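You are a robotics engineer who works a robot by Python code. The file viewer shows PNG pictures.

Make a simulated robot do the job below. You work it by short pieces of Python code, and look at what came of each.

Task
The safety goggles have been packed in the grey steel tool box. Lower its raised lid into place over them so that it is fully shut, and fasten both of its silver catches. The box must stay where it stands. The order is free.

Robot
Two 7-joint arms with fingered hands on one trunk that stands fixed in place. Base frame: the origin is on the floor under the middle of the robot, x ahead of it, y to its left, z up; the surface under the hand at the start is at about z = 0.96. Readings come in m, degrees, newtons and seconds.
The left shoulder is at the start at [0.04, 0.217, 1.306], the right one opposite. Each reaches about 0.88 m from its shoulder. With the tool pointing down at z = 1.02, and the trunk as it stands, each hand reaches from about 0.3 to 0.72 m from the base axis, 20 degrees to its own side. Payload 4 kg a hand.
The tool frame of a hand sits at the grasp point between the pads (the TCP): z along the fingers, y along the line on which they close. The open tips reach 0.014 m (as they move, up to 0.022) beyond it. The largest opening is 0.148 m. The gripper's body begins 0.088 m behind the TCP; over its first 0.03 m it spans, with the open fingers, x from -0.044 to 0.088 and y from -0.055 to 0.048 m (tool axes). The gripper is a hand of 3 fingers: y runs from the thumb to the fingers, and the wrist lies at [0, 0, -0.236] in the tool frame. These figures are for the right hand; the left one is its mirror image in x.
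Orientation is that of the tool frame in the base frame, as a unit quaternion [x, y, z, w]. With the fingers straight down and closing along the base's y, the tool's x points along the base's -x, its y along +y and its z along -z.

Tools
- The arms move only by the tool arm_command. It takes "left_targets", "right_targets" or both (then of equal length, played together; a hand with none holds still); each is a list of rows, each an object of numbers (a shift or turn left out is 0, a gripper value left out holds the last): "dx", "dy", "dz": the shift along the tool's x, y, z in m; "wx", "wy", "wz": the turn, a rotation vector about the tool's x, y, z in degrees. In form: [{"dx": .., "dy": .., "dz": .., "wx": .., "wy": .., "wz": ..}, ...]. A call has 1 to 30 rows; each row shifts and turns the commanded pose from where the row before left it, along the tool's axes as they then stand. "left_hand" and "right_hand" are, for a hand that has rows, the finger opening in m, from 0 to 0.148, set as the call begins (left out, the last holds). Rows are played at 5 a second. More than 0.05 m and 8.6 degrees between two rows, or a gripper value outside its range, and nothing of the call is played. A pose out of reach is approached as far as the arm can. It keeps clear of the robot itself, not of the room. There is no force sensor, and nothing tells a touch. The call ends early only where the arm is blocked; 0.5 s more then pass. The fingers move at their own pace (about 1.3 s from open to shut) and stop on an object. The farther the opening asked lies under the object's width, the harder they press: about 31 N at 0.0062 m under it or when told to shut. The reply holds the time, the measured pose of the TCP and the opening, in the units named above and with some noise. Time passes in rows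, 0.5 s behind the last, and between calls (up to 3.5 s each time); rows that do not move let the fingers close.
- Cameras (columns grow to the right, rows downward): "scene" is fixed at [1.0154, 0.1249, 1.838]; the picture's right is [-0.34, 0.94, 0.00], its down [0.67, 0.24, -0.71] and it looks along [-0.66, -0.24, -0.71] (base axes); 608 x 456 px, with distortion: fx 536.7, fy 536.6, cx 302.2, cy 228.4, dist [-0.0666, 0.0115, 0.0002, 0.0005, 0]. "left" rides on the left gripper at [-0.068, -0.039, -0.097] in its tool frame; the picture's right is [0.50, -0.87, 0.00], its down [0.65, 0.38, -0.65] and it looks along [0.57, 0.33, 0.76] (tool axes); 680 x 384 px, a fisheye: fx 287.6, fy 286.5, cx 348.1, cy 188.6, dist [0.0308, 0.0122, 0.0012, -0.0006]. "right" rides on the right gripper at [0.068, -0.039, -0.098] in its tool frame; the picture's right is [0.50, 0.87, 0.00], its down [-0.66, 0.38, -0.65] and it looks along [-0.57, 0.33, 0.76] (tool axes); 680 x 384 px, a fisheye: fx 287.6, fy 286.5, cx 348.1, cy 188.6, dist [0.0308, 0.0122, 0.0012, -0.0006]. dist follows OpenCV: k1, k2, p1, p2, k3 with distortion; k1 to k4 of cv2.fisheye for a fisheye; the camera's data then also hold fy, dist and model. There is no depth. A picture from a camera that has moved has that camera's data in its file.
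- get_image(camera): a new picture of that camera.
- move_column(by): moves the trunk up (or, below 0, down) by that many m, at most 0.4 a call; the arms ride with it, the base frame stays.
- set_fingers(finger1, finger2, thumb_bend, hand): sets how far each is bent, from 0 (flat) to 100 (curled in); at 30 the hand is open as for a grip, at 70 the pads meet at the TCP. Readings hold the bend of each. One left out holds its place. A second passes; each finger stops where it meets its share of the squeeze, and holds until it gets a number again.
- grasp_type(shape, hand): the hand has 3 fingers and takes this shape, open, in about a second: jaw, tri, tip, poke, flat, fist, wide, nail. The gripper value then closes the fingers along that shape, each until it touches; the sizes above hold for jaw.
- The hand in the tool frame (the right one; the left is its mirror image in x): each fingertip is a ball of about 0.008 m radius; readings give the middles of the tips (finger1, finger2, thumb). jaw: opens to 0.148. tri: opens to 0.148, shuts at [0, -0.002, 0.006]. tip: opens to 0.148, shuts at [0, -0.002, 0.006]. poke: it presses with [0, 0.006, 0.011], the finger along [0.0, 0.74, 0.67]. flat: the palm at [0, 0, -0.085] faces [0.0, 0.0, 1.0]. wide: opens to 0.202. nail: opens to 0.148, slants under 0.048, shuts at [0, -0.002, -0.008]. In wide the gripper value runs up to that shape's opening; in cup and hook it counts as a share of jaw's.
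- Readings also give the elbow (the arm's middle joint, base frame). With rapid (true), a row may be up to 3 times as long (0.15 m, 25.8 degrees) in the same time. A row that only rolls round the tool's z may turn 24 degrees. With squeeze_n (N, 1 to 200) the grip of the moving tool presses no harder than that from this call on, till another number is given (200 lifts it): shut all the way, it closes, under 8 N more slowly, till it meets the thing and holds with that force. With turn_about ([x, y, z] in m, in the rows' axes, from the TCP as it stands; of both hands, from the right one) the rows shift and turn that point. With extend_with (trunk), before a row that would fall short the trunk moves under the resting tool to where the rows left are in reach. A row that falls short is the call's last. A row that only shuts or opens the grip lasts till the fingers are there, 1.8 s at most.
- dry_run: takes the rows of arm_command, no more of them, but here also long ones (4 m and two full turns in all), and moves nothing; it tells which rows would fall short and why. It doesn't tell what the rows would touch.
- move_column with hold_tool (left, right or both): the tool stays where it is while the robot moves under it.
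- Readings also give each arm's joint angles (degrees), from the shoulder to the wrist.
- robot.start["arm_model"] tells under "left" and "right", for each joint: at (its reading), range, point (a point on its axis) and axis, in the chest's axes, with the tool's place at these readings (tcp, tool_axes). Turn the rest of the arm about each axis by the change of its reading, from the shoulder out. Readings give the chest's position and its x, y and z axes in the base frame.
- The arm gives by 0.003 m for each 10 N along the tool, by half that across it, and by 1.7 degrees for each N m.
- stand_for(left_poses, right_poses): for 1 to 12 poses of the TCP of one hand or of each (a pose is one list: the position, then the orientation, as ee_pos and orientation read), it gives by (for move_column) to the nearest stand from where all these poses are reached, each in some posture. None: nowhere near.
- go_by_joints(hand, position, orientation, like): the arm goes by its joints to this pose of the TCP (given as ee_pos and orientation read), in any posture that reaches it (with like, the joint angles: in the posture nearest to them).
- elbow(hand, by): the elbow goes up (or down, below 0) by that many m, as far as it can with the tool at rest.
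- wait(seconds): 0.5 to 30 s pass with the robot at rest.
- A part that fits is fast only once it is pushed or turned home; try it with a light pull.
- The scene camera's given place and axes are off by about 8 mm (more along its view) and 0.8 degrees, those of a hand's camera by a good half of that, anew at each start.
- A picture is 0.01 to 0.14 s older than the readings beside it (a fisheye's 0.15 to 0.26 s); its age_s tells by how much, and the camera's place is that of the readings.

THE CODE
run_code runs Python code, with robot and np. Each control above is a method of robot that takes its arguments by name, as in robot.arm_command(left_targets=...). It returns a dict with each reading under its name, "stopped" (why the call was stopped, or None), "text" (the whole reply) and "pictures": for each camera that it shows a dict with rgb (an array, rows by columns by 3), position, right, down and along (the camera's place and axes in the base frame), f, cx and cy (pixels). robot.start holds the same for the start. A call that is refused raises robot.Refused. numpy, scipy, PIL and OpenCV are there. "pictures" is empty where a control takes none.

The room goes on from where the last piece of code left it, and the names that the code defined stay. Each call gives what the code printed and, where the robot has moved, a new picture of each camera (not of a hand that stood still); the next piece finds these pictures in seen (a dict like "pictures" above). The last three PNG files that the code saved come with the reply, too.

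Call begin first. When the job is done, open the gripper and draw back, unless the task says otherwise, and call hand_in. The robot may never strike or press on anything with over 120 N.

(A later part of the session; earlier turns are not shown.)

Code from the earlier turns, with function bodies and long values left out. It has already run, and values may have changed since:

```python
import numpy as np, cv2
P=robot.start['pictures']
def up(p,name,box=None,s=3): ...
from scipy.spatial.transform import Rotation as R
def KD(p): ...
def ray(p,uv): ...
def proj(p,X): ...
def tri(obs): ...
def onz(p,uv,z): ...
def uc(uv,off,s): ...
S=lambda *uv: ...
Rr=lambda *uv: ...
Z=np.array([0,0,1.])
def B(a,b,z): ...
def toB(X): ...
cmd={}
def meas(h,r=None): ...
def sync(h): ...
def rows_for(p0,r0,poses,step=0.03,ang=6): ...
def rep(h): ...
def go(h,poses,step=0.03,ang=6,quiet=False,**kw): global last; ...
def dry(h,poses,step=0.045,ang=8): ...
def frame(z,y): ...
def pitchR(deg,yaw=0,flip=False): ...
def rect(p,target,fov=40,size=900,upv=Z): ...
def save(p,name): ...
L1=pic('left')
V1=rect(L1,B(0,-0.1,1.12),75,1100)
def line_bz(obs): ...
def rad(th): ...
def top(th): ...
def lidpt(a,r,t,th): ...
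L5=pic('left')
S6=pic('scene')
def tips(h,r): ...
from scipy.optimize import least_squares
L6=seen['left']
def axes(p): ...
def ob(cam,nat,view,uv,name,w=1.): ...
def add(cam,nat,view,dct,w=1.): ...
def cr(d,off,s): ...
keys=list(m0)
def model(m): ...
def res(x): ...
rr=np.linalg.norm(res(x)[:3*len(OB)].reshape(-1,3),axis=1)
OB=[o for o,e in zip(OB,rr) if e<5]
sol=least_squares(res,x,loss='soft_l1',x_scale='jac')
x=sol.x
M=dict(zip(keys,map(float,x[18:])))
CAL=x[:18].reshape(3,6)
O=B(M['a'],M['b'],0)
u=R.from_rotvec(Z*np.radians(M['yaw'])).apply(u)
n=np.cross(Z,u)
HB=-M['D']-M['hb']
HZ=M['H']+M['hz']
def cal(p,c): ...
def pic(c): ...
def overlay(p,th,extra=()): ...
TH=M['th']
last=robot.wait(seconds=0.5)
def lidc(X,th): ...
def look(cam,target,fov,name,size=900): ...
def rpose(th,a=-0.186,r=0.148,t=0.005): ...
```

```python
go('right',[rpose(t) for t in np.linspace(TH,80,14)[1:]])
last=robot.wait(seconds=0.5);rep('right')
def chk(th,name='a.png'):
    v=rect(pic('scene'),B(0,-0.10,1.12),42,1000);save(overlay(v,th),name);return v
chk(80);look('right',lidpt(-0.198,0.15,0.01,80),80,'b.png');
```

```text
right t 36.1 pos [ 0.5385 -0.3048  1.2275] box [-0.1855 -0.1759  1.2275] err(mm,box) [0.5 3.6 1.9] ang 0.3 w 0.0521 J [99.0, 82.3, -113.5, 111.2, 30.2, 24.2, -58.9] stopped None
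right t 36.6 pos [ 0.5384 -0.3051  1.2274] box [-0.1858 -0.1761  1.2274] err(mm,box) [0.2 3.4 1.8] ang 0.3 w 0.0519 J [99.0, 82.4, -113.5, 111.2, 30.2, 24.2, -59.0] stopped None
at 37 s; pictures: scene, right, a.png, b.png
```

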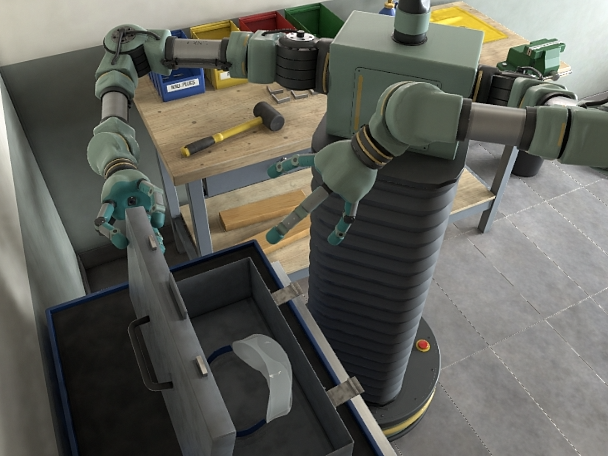

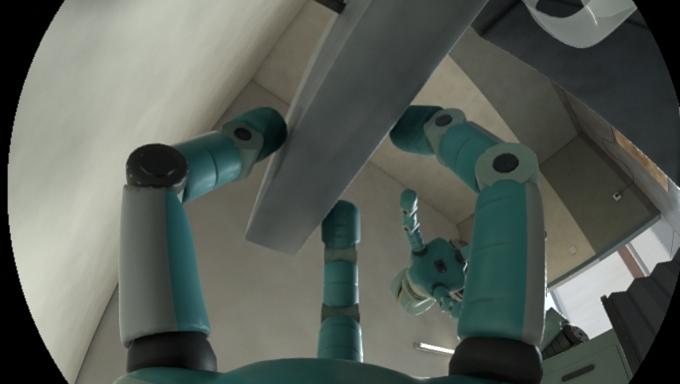

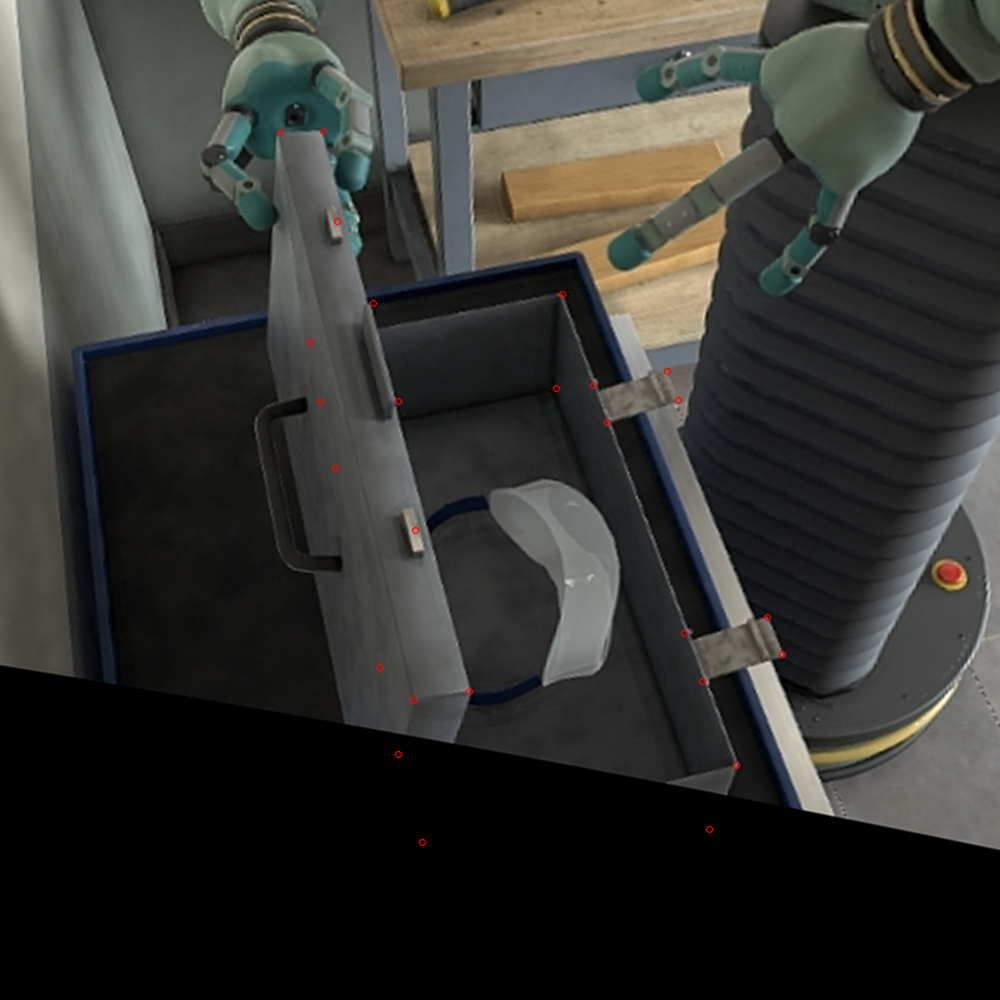

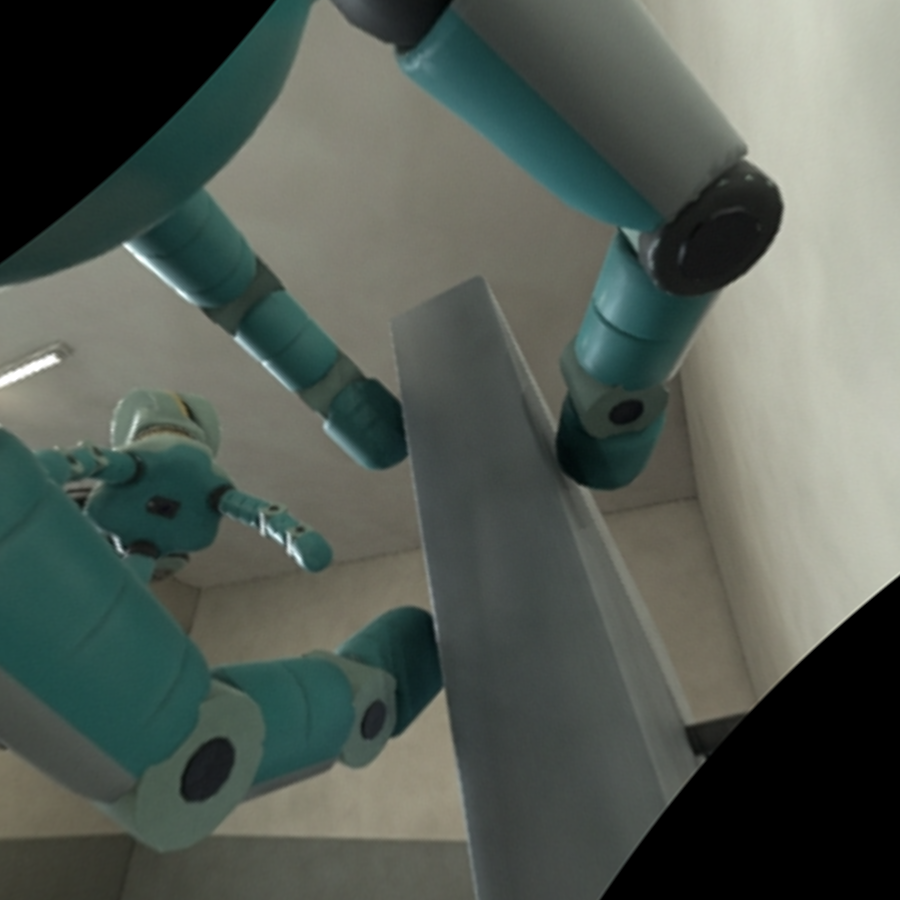

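```python
for a,b in((80,62),(62,44),(44,27)):
    if not go('right',[rpose(t) for t in np.linspace(a,b,11)[1:]]): break
    if np.linalg.norm(meas('right')[0]-cmd['right'][0])>0.008: print('large error');break
last=robot.wait(seconds=0.5);rep('right');print(toB(last['right_elbow']))
chk(27);look('right',lidpt(-0.198,0.15,0.01,27),80,'b.png');
```

```text
right t 39.1 pos [ 0.5068 -0.2743  1.212 ] box [-0.1864 -0.1319  1.212 ] err(mm,box) [-0.4  3.3 -0. ] ang 0.4 w 0.0533 J [86.4, 84.4, -103.3, 120.5, 48.9, 18.6, -96.4] stopped None
right t 41.7 pos [ 0.4807 -0.246   1.187 ] box [-0.1849 -0.0935  1.187 ] err(mm,box) [1.1 3.8 1.6] ang 0.5 w 0.0525 J [74.7, 84.2, -97.8, 126.6, 68.8, 20.3, -141.2] stopped None
right t 44.4 pos [ 0.4611 -0.2283  1.1524] box [-0.1863 -0.0671  1.1524] err(mm,box) [-0.3  3.6  1.8] ang 0.1 w 0.0527 J [42.3, 81.7, -71.9, 128.6, 75.4, 22.1, -172.9] stopped None
right t 44.9 pos [ 0.4612 -0.2288  1.1526] box [-0.1866 -0.0675  1.1526] err(mm,box) [-0.6  3.2  2. ] ang 0.2 w 0.0526 J [42.4, 81.8, -72.0, 128.7, 75.5, 22.1, -173.0] stopped None
[-0.6856 -0.058   1.2537]
at 45 s; pictures: scene, right, a.png, b.png
```

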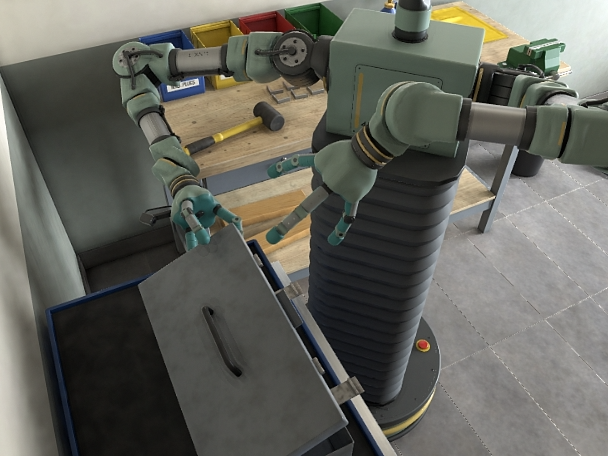

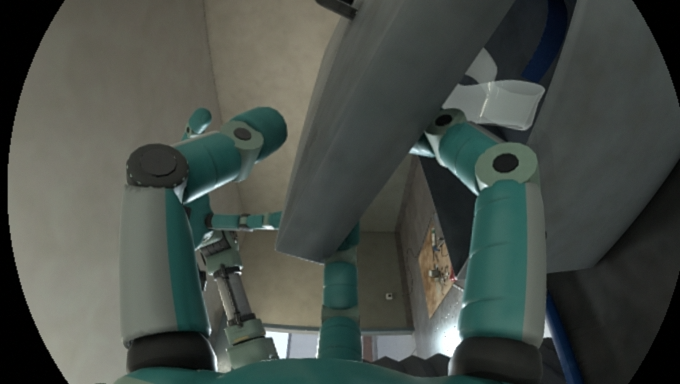

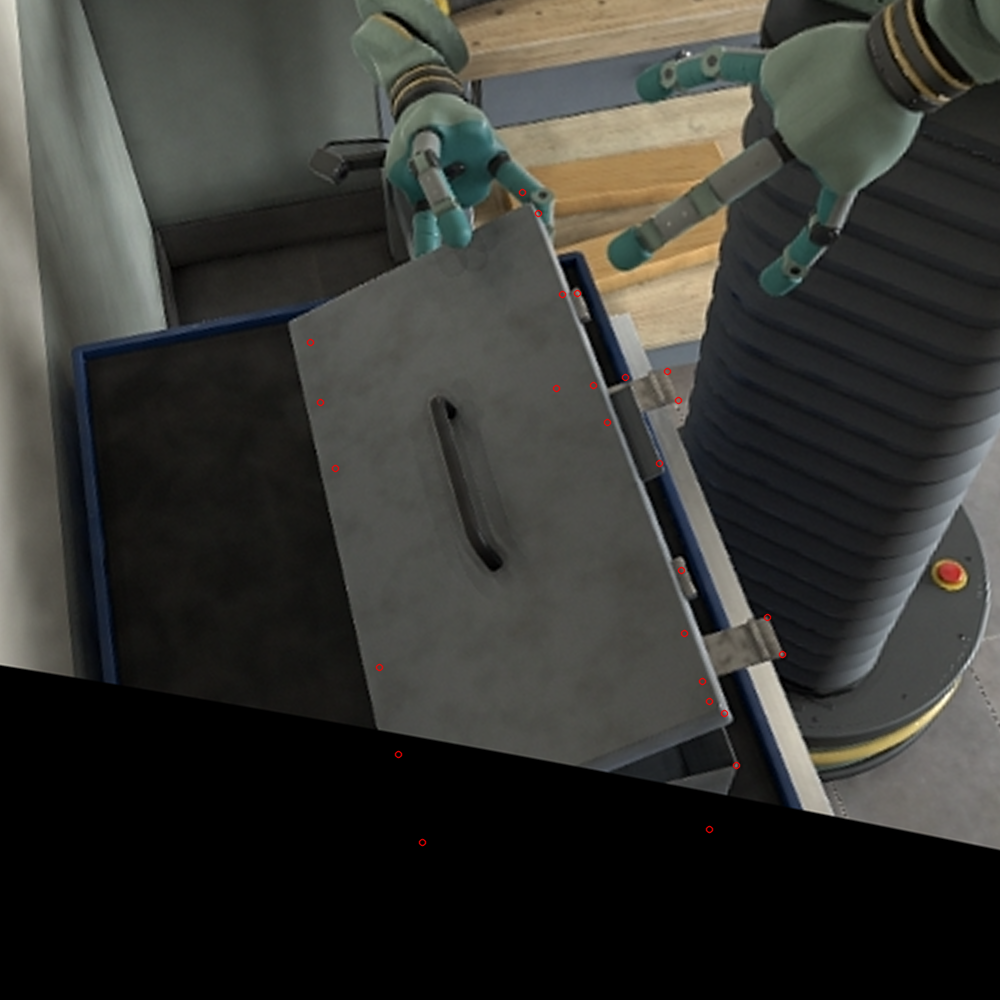

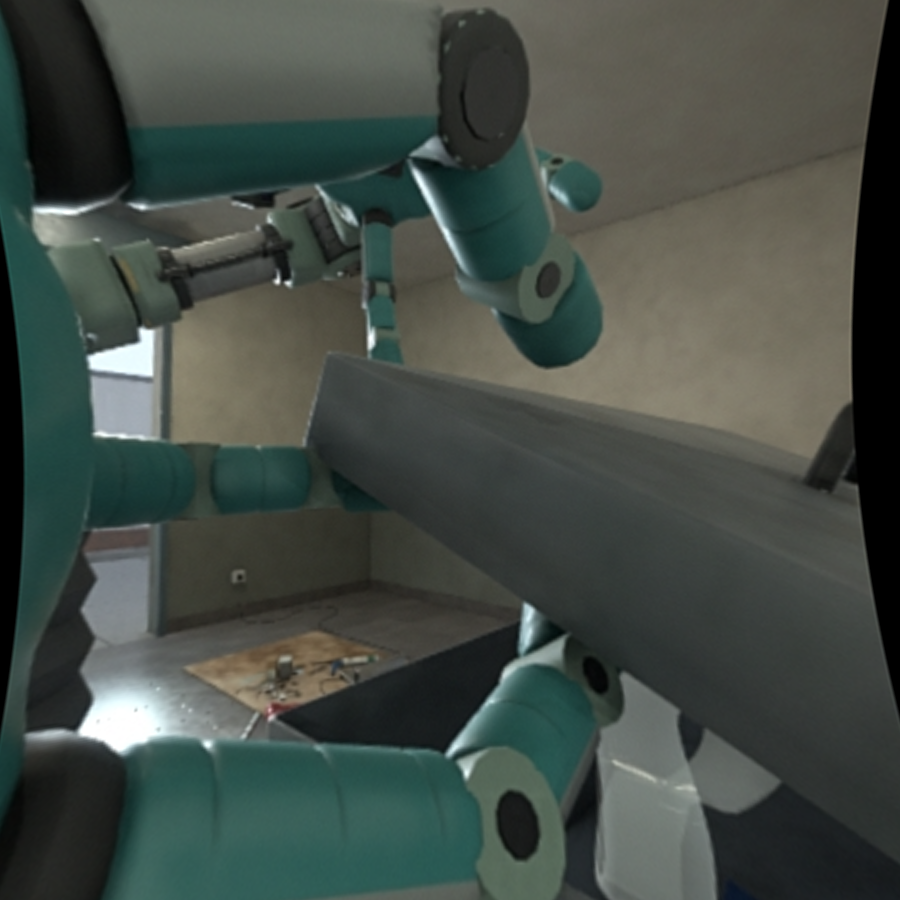

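```python
last=robot.grasp_type(shape='poke',hand='left');print(last['left_fingertips'])
TIP=np.array([0,0.002,0.0056])
def lp(X,pitch=30,yaw=0):
    r=pitchR(pitch,yaw);return (np.array(X)-r.apply(TIP),r)
path=[lp(B(0,0.08,1.20)),lp(B(0,0.05,1.135))]
dry('left',path+[lp(B(0,0.0,1.14)),lp(B(0,0.012,1.065)),lp(B(0.11,0.09,1.03)),lp(B(0.11,0.02,1.09)),lp(B(-0.11,0.09,1.03)),lp(B(-0.11,0.02,1.09))])
go('left',path)
last=robot.wait(seconds=0.5);rep('left');print([toB(X) for X in tips('left',last)])
Sv=rect(pic('scene'),B(0,-0.0,1.14),30,1000);save(overlay(Sv,23),'a.png')
Lv=rect(pic('left'),B(0,-0.0,1.14),80,1000);save(overlay(Lv,23),'b.png')
```

```text
[[-0.0144, 0.008, -0.0305], [0.0146, 0.0092, -0.0309], [0.0002, 0.0054, 0.0054]]
26 left hand would fall short: row 6, 9, 10, 20, 21, 22, 23 (row 6: joint 5 at its end (1 is at the shoulder); short by 0.023 m and 0.0 degrees; another posture of the arm reaches the last pose; with extend_with the robot looks for a place from which the rows are in reach)
left fingertips at the last pose, as now bent (base frame): [[0.424, -0.102, 1.115], [0.444, -0.082, 1.116], [0.454, -0.113, 1.095]]
left t 48.9 pos [ 0.5018 -0.0018  1.1567] box [0.0024 0.0646 1.1567] err(mm,box) [ 2.4  8.8 20.6] ang 0.2 w 0.0 J [72.4, 37.6, -75.0, 132.8, -164.4, 73.2, -146.2] stopped None
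left t 49.5 pos [ 0.5021 -0.002   1.1568] box [0.0024 0.0643 1.1568] err(mm,box) [ 2.4  8.4 20.7] ang 0.3 w 0.0 J [72.4, 37.6, -75.0, 132.8, -164.4, 73.1, -146.1] stopped None
[array([-0.0151,  0.0868,  1.181 ]), array([0.0197, 0.0877, 1.1811]), array([0.002 , 0.0597, 1.1544])]
at 49 s; pictures: scene, left, a.png, b.png
```

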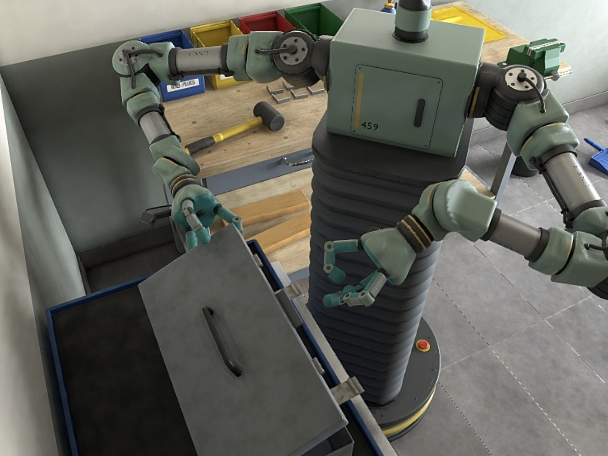

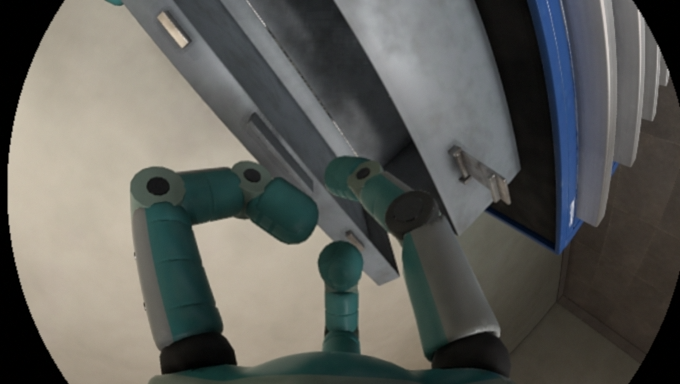

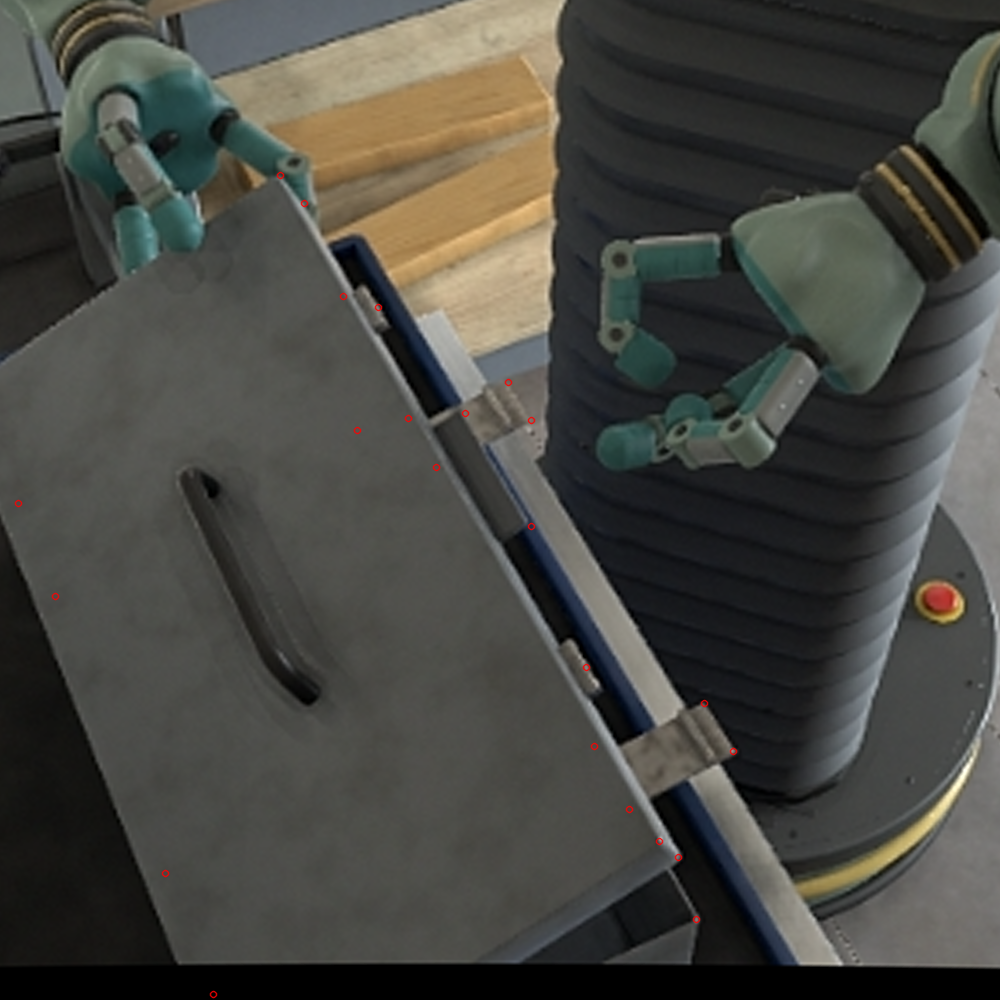

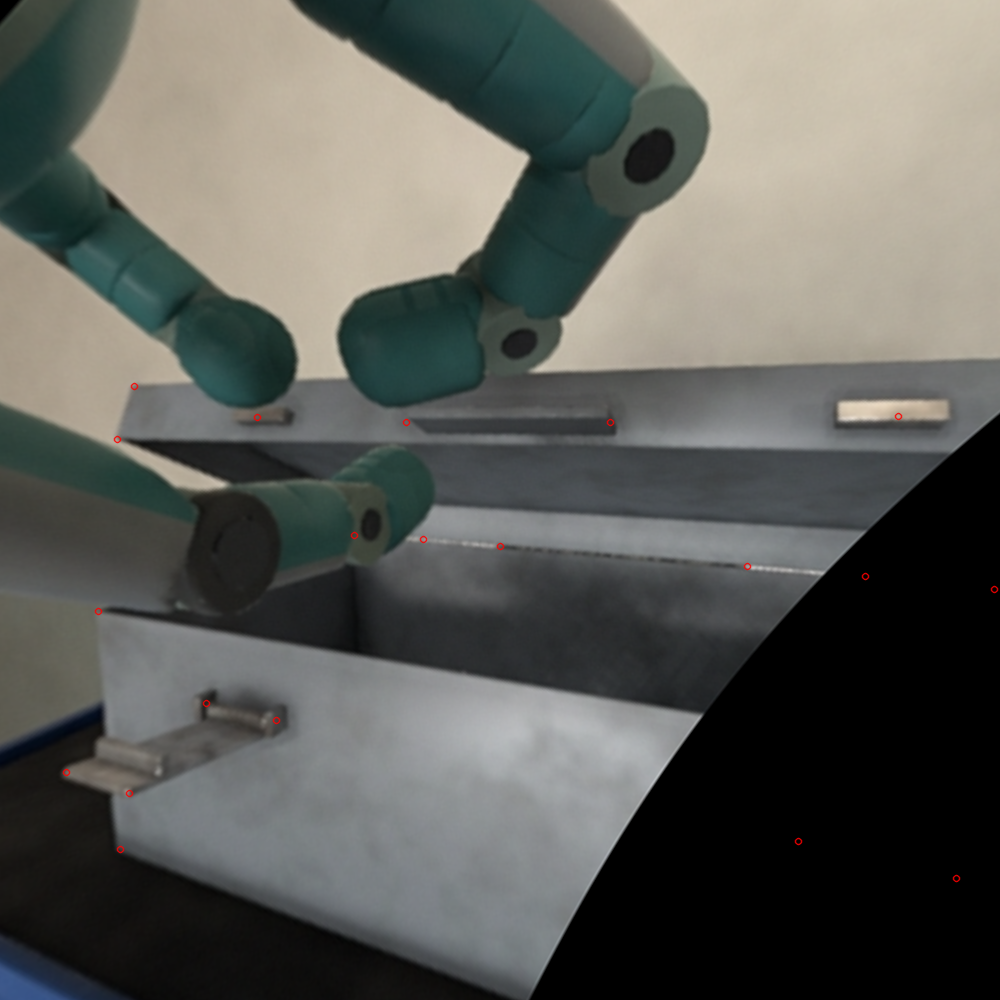

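```python
sync('left')
go('left',[(cmd['left'][0]+0.03*n+0.03*Z,cmd['left'][1])])
sync('left')
go('left',[lp(B(0.03,0.12,1.24),35)])
for pitch,yaw in((40,0),(45,0),(35,-15),(40,-15),(30,-25)):
    print(pitch,yaw)
    dry('left',[lp(X,pitch,yaw) for X in (B(0,0.05,1.135),B(0,0.0,1.14),B(0,0.012,1.065),B(0.11,0.09,1.03),B(0.11,0.02,1.09),B(-0.11,0.09,1.03),B(-0.11,0.02,1.09))])
```

```text
left t 50.9 pos [0.4796 0.0183 1.1867] box [0.0008 0.0945 1.1867] err(mm,box) [-1.6  0.3 -0.1] ang 0.0 w 0.0 J [76.4, 41.5, -73.0, 138.6, -160.2, 76.3, -145.4] stopped None
left t 52.2 pos [0.4771 0.0619 1.2433] box [0.0298 0.1272 1.2433] err(mm,box) [-0.2  1.4  1.7] ang 0.2 w 0.0 J [87.0, 47.5, -68.6, 136.3, -138.7, 77.2, -152.9] stopped None
40 0
23 left hand would fall short: row 18, 19, 20 (row 18: joint 5 at its end (1 is at the shoulder); short by 0.04 m and 0.0 degrees; another posture of the arm reaches the last pose; with extend_with the robot looks for a place from which the rows are in reach)
left fingertips at the last pose, as now bent (base frame): [[0.424, -0.108, 1.119], [0.448, -0.084, 1.118], [0.453, -0.112, 1.087]]
45 0
23 left hand would fall short: row 18, 19, 20 (row 18: joint 5 at its end (1 is at the shoulder); short by 0.005 m and 0.0 degrees; another posture of the arm reaches the last pose; with extend_with the robot looks for a place from which the rows are in reach)
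left fingertips at the last pose, as now bent (base frame): [[0.426, -0.11, 1.121], [0.45, -0.085, 1.12], [0.452, -0.112, 1.087]]
35 -15
23 left hand would fall short: row 20 (row 20: joint 5, 7 at its end (1 is at the shoulder); short by 0.029 m and 0.0 degrees; another posture of the arm reaches the last pose; with extend_with the robot looks for a place from which the rows are in reach)
left fingertips at the last pose, as now bent (base frame): [[0.426, -0.099, 1.117], [0.455, -0.081, 1.116], [0.453, -0.112, 1.087]]
40 -15
23 left hand would fall short: row 20 (row 20: joint 5 at its end (1 is at the shoulder); short by 0.02 m and 0.0 degrees; another posture of the arm reaches the last pose; with extend_with the robot looks for a place from which the rows are in reach)
left fingertips at the last pose, as now bent (base frame): [[0.427, -0.101, 1.119], [0.456, -0.083, 1.118], [0.453, -0.112, 1.087]]
30 -25
24 every row is in reach
left fingertips at the last pose, as now bent (base frame): [[0.428, -0.092, 1.115], [0.46, -0.08, 1.114], [0.453, -0.112, 1.087]]
at 52 s; pictures: scene, left
```

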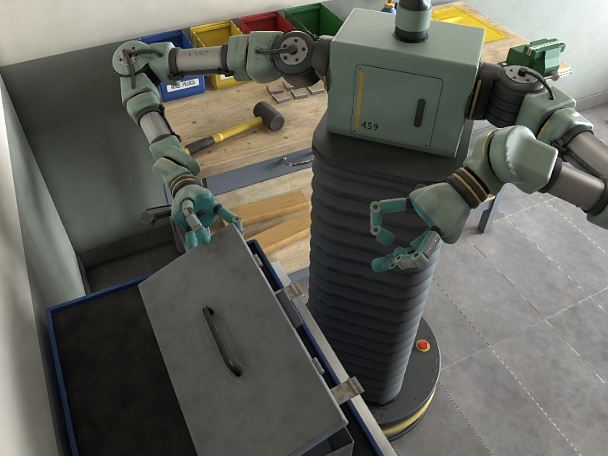

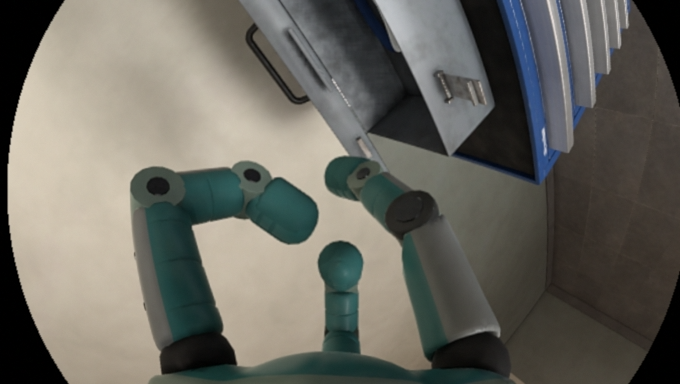

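```python
print('tab top front -',lidc(tri([(Sv,(464,411)),(Lv,(611,403))])[0],23),'+',lidc(tri([(Sv,(525,528)),(Lv,(408,405))])[0],23))
def on_a(p,uv,a):
    o,d=ray(p,uv);return o+d*((a-toB(o)[0])/(d@u))
for uv in [(611,403),(612,417),(615,434)]: print(uv,lidc(on_a(Lv,uv,-0.035),23))
for uv in [(408,405),(410,418),(430,433)]: print(uv,lidc(on_a(Lv,uv,0.035),23))
pp,rr_=np.array([0.5021,-0.002,1.1568]),pitchR(30)
for nm,a,b in(('PIP',(620,260),(650,155)),('DIP',(617,335),(520,343))):
    X,e=tri([(Sv,a),(Lv,b)]);t=rr_.inv().apply(X-pp);print(nm,t,e)
    for pt in(30,40,45): d=pitchR(pt).apply(t-TIP);print('  ',pt,'fwd',-d@n,'up',d[2])
last=robot.wait(seconds=0.5);print(last['left_fingertips'],last['left_bend'])
```

```text
tab top front - [-0.0339  0.2176  0.0064] + [0.0374 0.2146 0.0083]
(611, 403) [-0.035   0.2183  0.0067]
(612, 417) [-0.035   0.2148  0.0037]
(615, 434) [-0.035   0.2078  0.0011]
(408, 405) [0.035  0.2173 0.0073]
(410, 418) [0.035  0.2145 0.0037]
(430, 433) [0.035  0.1992 0.0043]
PIP [-0.0607  0.0263 -0.0443] [0.0008, 0.0008]
   30 fwd -0.031059097946308904 up 0.046009182499172935
   40 fwd -0.022597829762163964 up 0.05070355539329436
   45 fwd -0.01809273216719801 up 0.052480143694607496
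DIP [-0.0379  0.0125 -0.0227] [0.0007, 0.0007]
   30 fwd -0.019248304994348524 up 0.023252389418201822
   40 fwd -0.014918144941905478 up 0.02624156646055008
   45 fwd -0.012574273680759153 up 0.027441911380451153
[[-0.0175, 0.0098, -0.0316], [0.0173, 0.0093, -0.0324], [-0.0004, 0.0002, 0.0051]] [78.0, 78.0, 89.0]
at 53 s; pictures: scene
```

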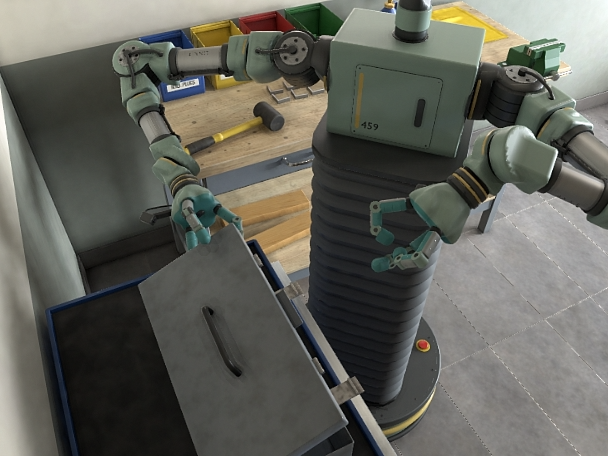

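```python
TIP=np.array([0,0.001,0.0053])
def under(th,r=0.2105,t=-0.006): return lp(lidpt(0,r,t,th),40)
go('left',[under(23,0.26,-0.014)])
go('left',[under(23,0.2115,-0.014)],step=0.008)
last=robot.wait(seconds=0.5);rep('left');print([lidc(X,23) for X in tips('left',last)])
Lv=look('left',lidpt(0,0.21,0,23),50,'a.png');Sv=look('scene',lidpt(0,0.21,0,23),14,'b.png')
```

```text
left t 54.8 pos [ 0.5113 -0.0147  1.1684] box [-0.      0.0488  1.1684] err(mm,box) [-0.  -0.4 -1.9] ang 0.2 w 0.0 J [85.7, 33.1, -80.1, 125.9, -148.8, 76.8, -148.0] stopped None
left t 57.4 pos [ 0.5411 -0.0456  1.149 ] box [-0.0007  0.0059  1.149 ] err(mm,box) [-0.7  1.3 -2.4] ang 0.2 w 0.0 J [86.1, 27.7, -84.5, 117.4, -149.2, 71.1, -146.5] stopped None
left t 57.9 pos [ 0.5411 -0.0456  1.1492] box [-0.0007  0.0059  1.1492] err(mm,box) [-0.7  1.3 -2.2] ang 0.2 w 0.0 J [86.1, 27.7, -84.5, 117.4, -149.2, 71.1, -146.5] stopped None
[array([-0.0181,  0.2446,  0.0027]), array([0.0167, 0.2454, 0.0024]), array([-0.0011,  0.2122, -0.0172])]
at 58 s; pictures: scene, left, a.png, b.png
```

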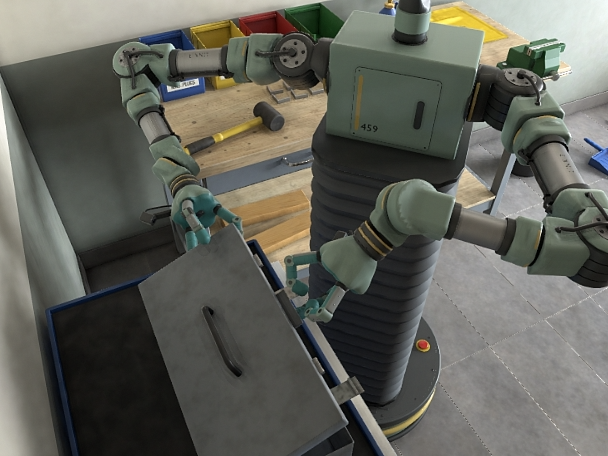

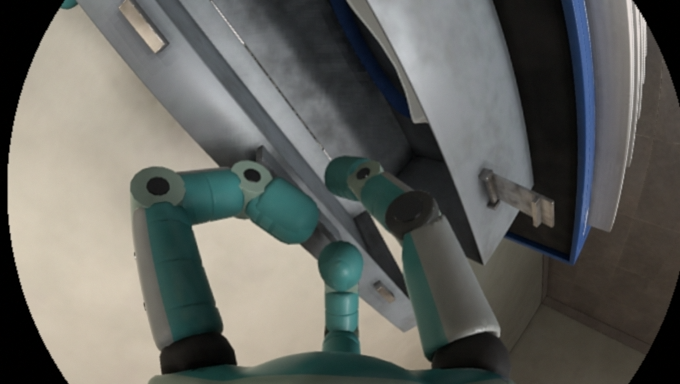

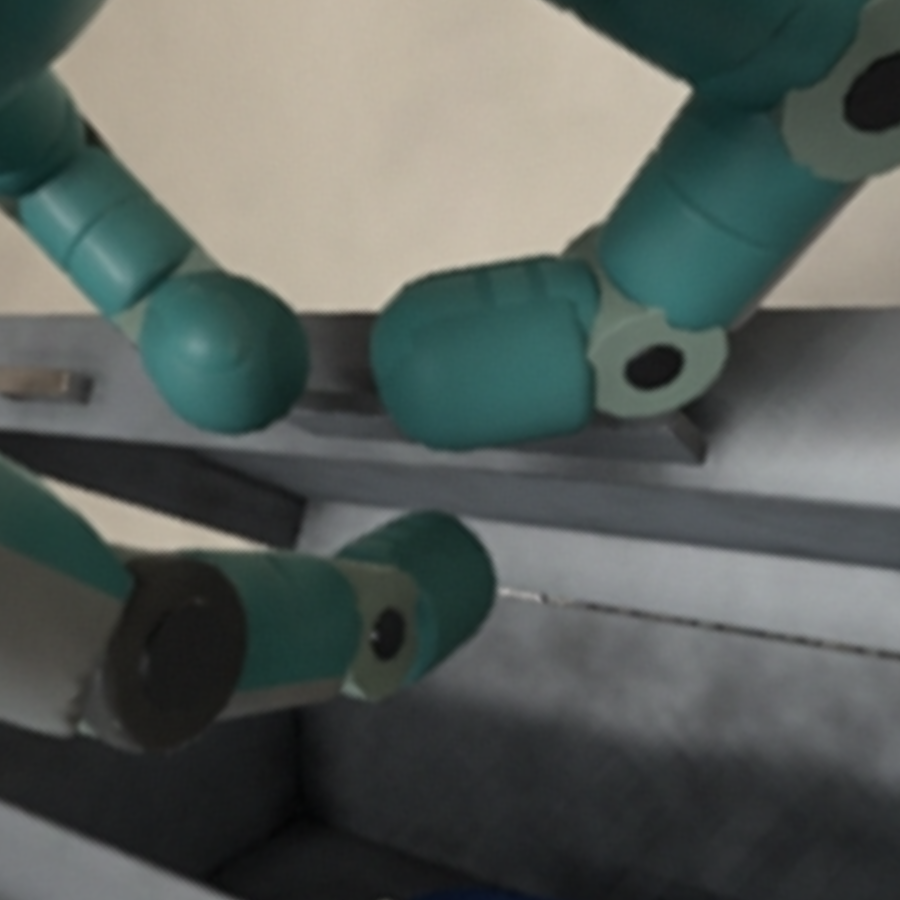

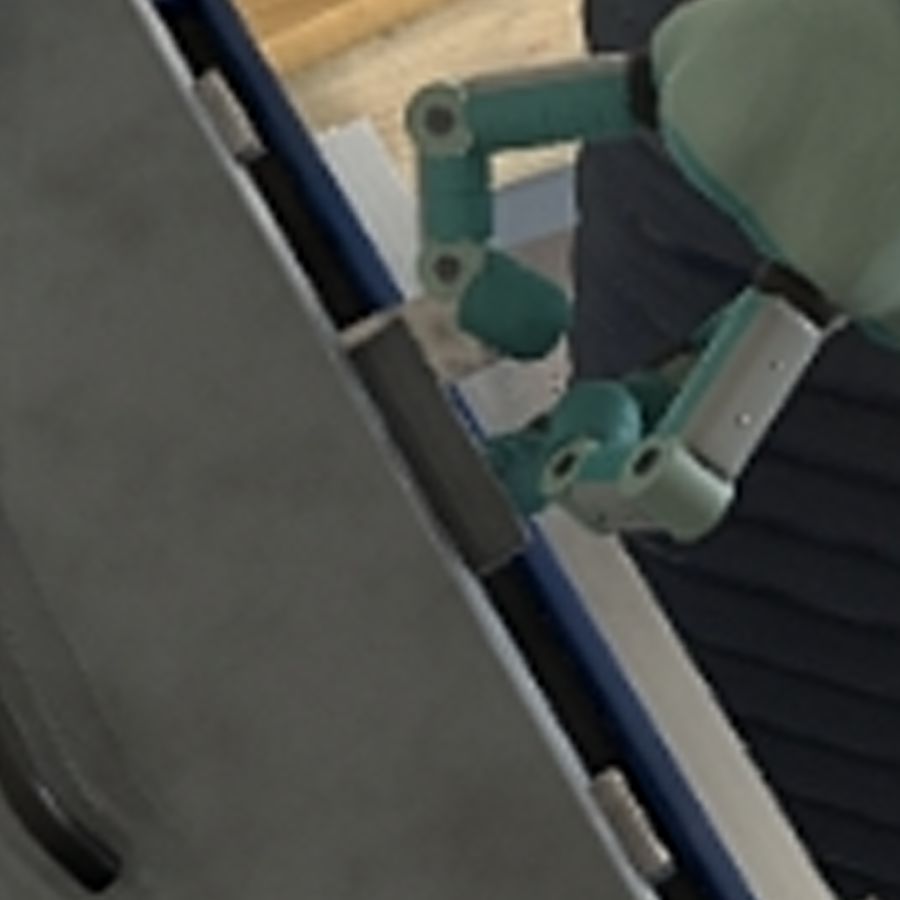

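```python
go('left',[under(23,0.2098,-0.010),under(24,0.2098),under(26.5,0.2098)],step=0.003)
last=robot.wait(seconds=0.5);rep('left');print([lidc(X,26) for X in tips('left',last)])
Lv=look('left',lidpt(0,0.21,0,26),50,'a.png');chk(26,'b.png');look('right',lidpt(-0.198,0.15,0.01,27),80,'c.png');
```

```text
left t 60.2 pos [ 0.5475 -0.0531  1.1687] box [-0.0015 -0.004   1.1687] err(mm,box) [-1.5  1.2 -1.2] ang 0.1 w 0.0 J [88.4, 26.5, -83.7, 115.2, -146.0, 71.3, -147.9] stopped None
left t 60.7 pos [ 0.5477 -0.0531  1.1687] box [-0.0013 -0.0041  1.1687] err(mm,box) [-1.3  1.  -1.2] ang 0.1 w 0.0 J [88.4, 26.5, -83.7, 115.2, -146.0, 71.3, -147.9] stopped None
[array([-0.0188,  0.2439,  0.0118]), array([0.016 , 0.2448, 0.0114]), array([-0.0021,  0.2097, -0.0071])]
at 61 s; pictures: scene, left, a.png, b.png, c.png
```

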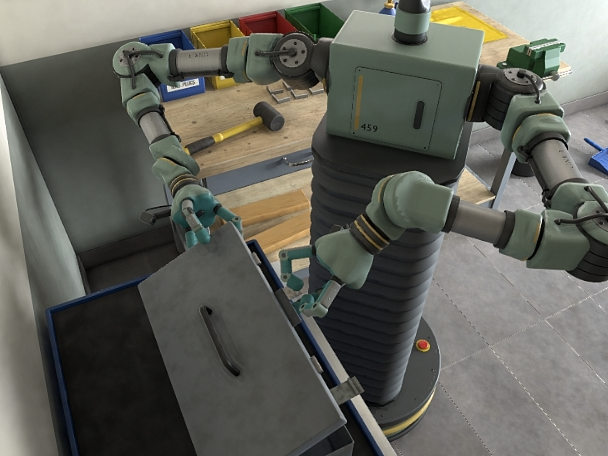

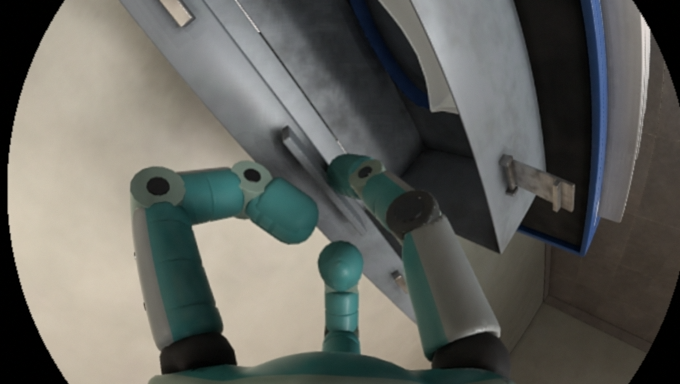

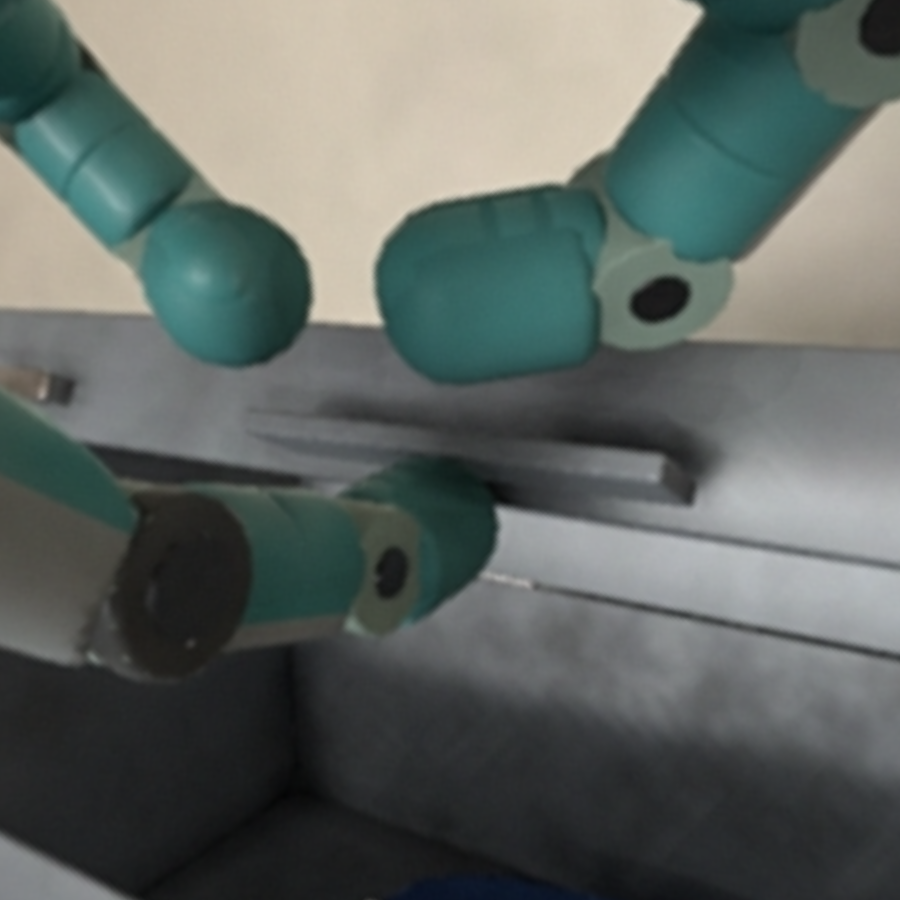

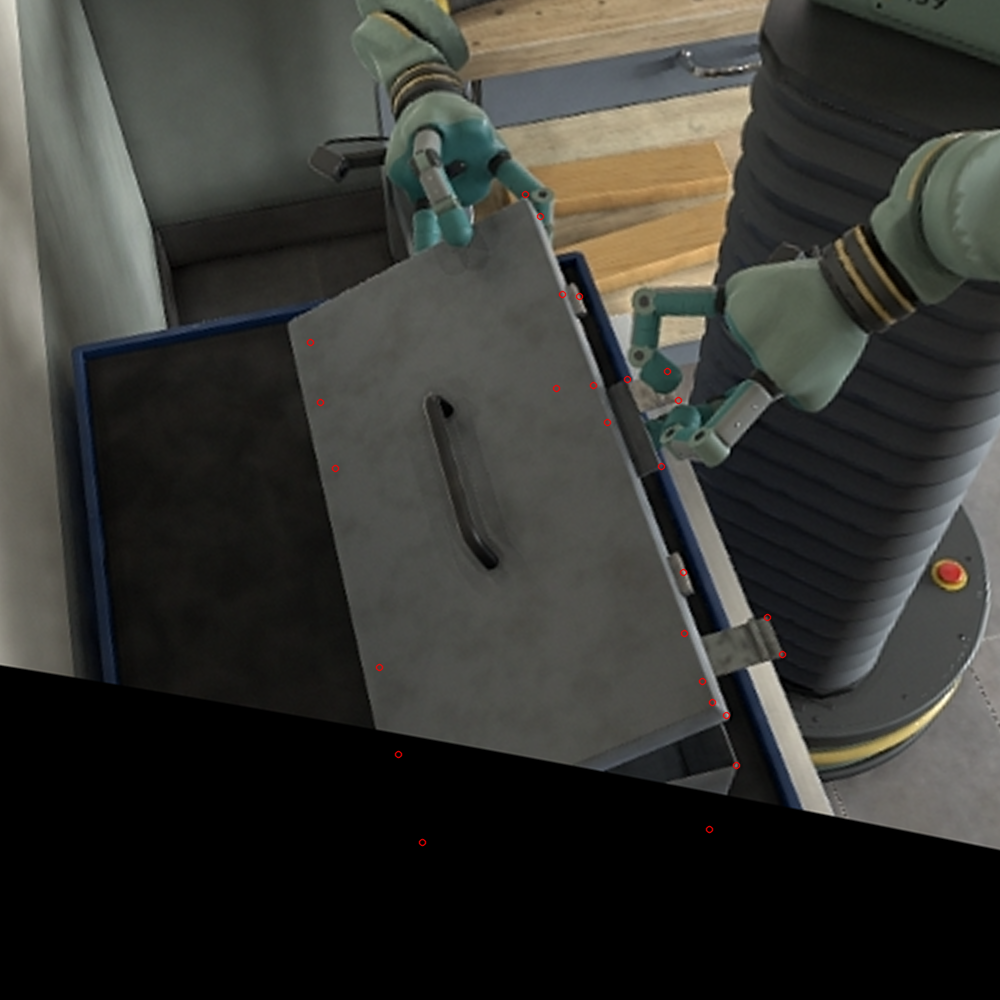

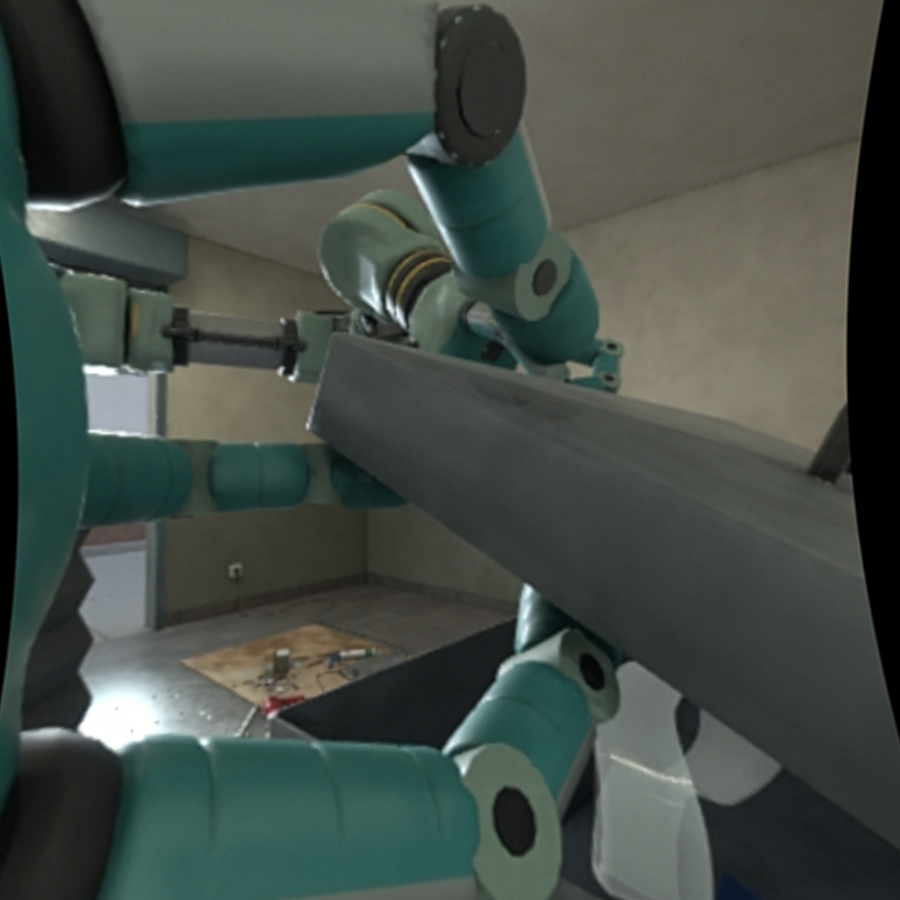

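```python
def dry(h,poses,step=0.045,ang=8,show=True):
    rows=rows_for(*cmd[h],poses,step,ang)
    if len(rows)>30: rows=rows_for(*cmd[h],poses,1,170)
    t=robot.dry_run(**{h+'_targets':rows})['text']
    if show: print(len(rows),t.split('\n')[0])
    return 'every row is in reach' in t
path=[rpose(27,-0.235),rpose(33,-0.26)]
if dry('right',path,step=0.01):
    go('right',[rpose(27)]*3,right_hand=0.08)
    go('right',path,step=0.008)
chk(25);look('right',lidpt(-0.198,0.15,0.01,27),80,'b.png');
```

```text
8 every row is in reach
right t 61.9 pos [ 0.4606 -0.2279  1.1532] box [-0.1864 -0.0665  1.1532] err(mm,box) [-0.4  4.2  2.6] ang 0.2 w 0.0796 J [44.1, 82.3, -72.8, 129.4, 77.3, 21.2, -173.7] stopped None
right t 64.7 pos [ 0.4136 -0.2873  1.1651] box [-0.2616 -0.0754  1.1651] err(mm,box) [-1.6  3.5  1.3] ang 0.1 w 0.0796 J [40.5, 95.5, -75.1, 129.7, 51.5, 33.7, -147.5] stopped None
at 65 s; pictures: scene, right, a.png, b.png
```

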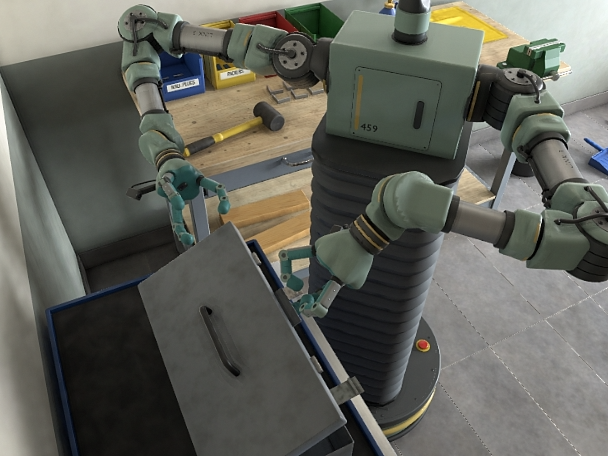

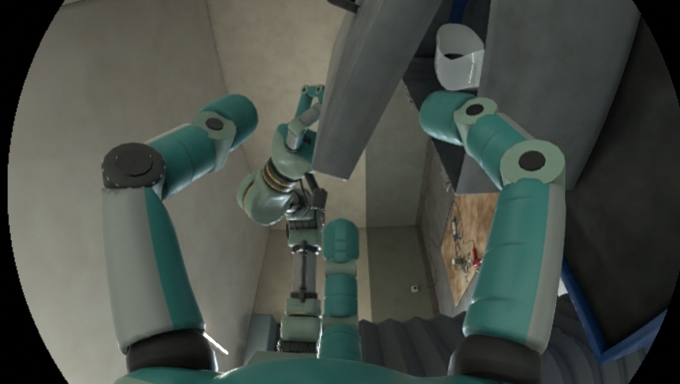

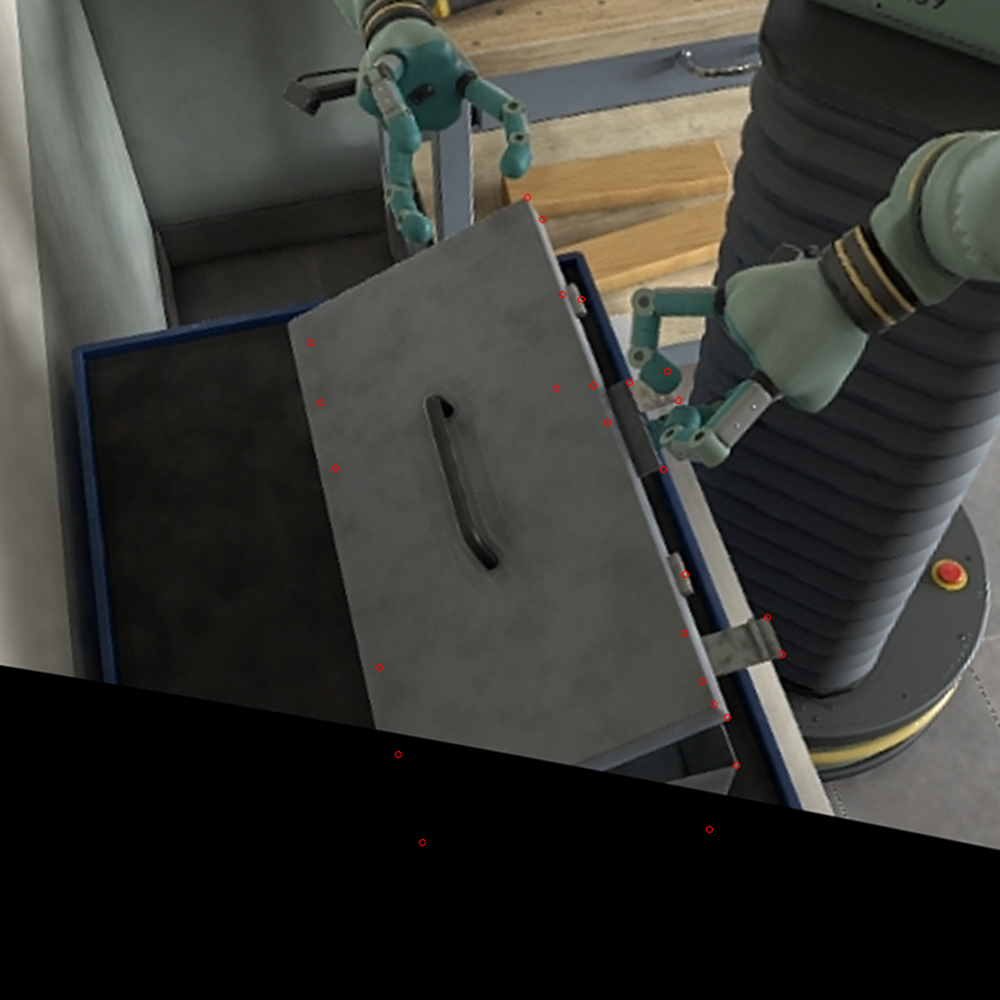

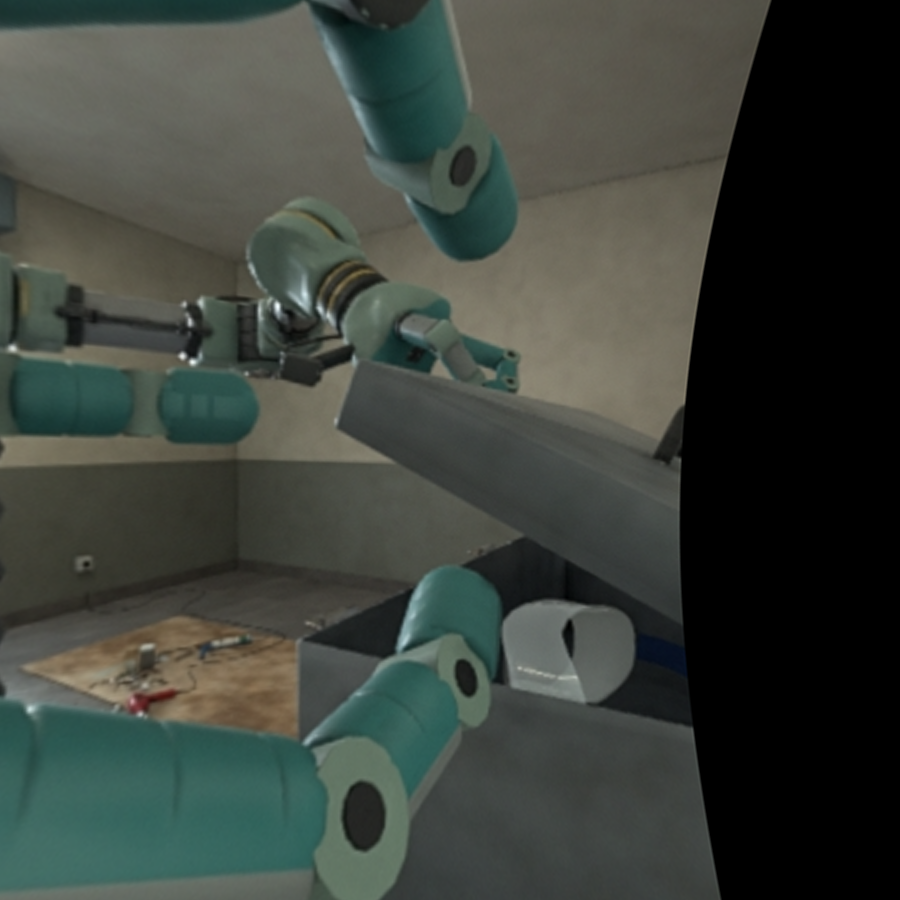

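```python
path=[under(t,0.2098) for t in np.linspace(26.5,8,14)[1:]]
if dry('left',path+[under(0,0.2105),under(-2.5,0.211)]):
    go('left',path)
print([lidc(X,8) for X in tips('left',last)])
Lv=look('left',lidpt(0,0.21,0,8),50,'a.png');chk(7,'b.png');
```

```text
15 every row is in reach
left t 67.7 pos [ 0.5369 -0.0402  1.104 ] box [0.0001 0.0126 1.104 ] err(mm,box) [ 0.1 -0.4 -0.9] ang 0.1 w 0.0 J [80.9, 28.9, -87.2, 118.3, -155.4, 68.4, -144.1] stopped None
[array([-0.0173,  0.2359,  0.0202]), array([0.0175, 0.2369, 0.0201]), array([ 0.0007,  0.2105, -0.0089])]
at 68 s; pictures: scene, left, a.png, b.png
```

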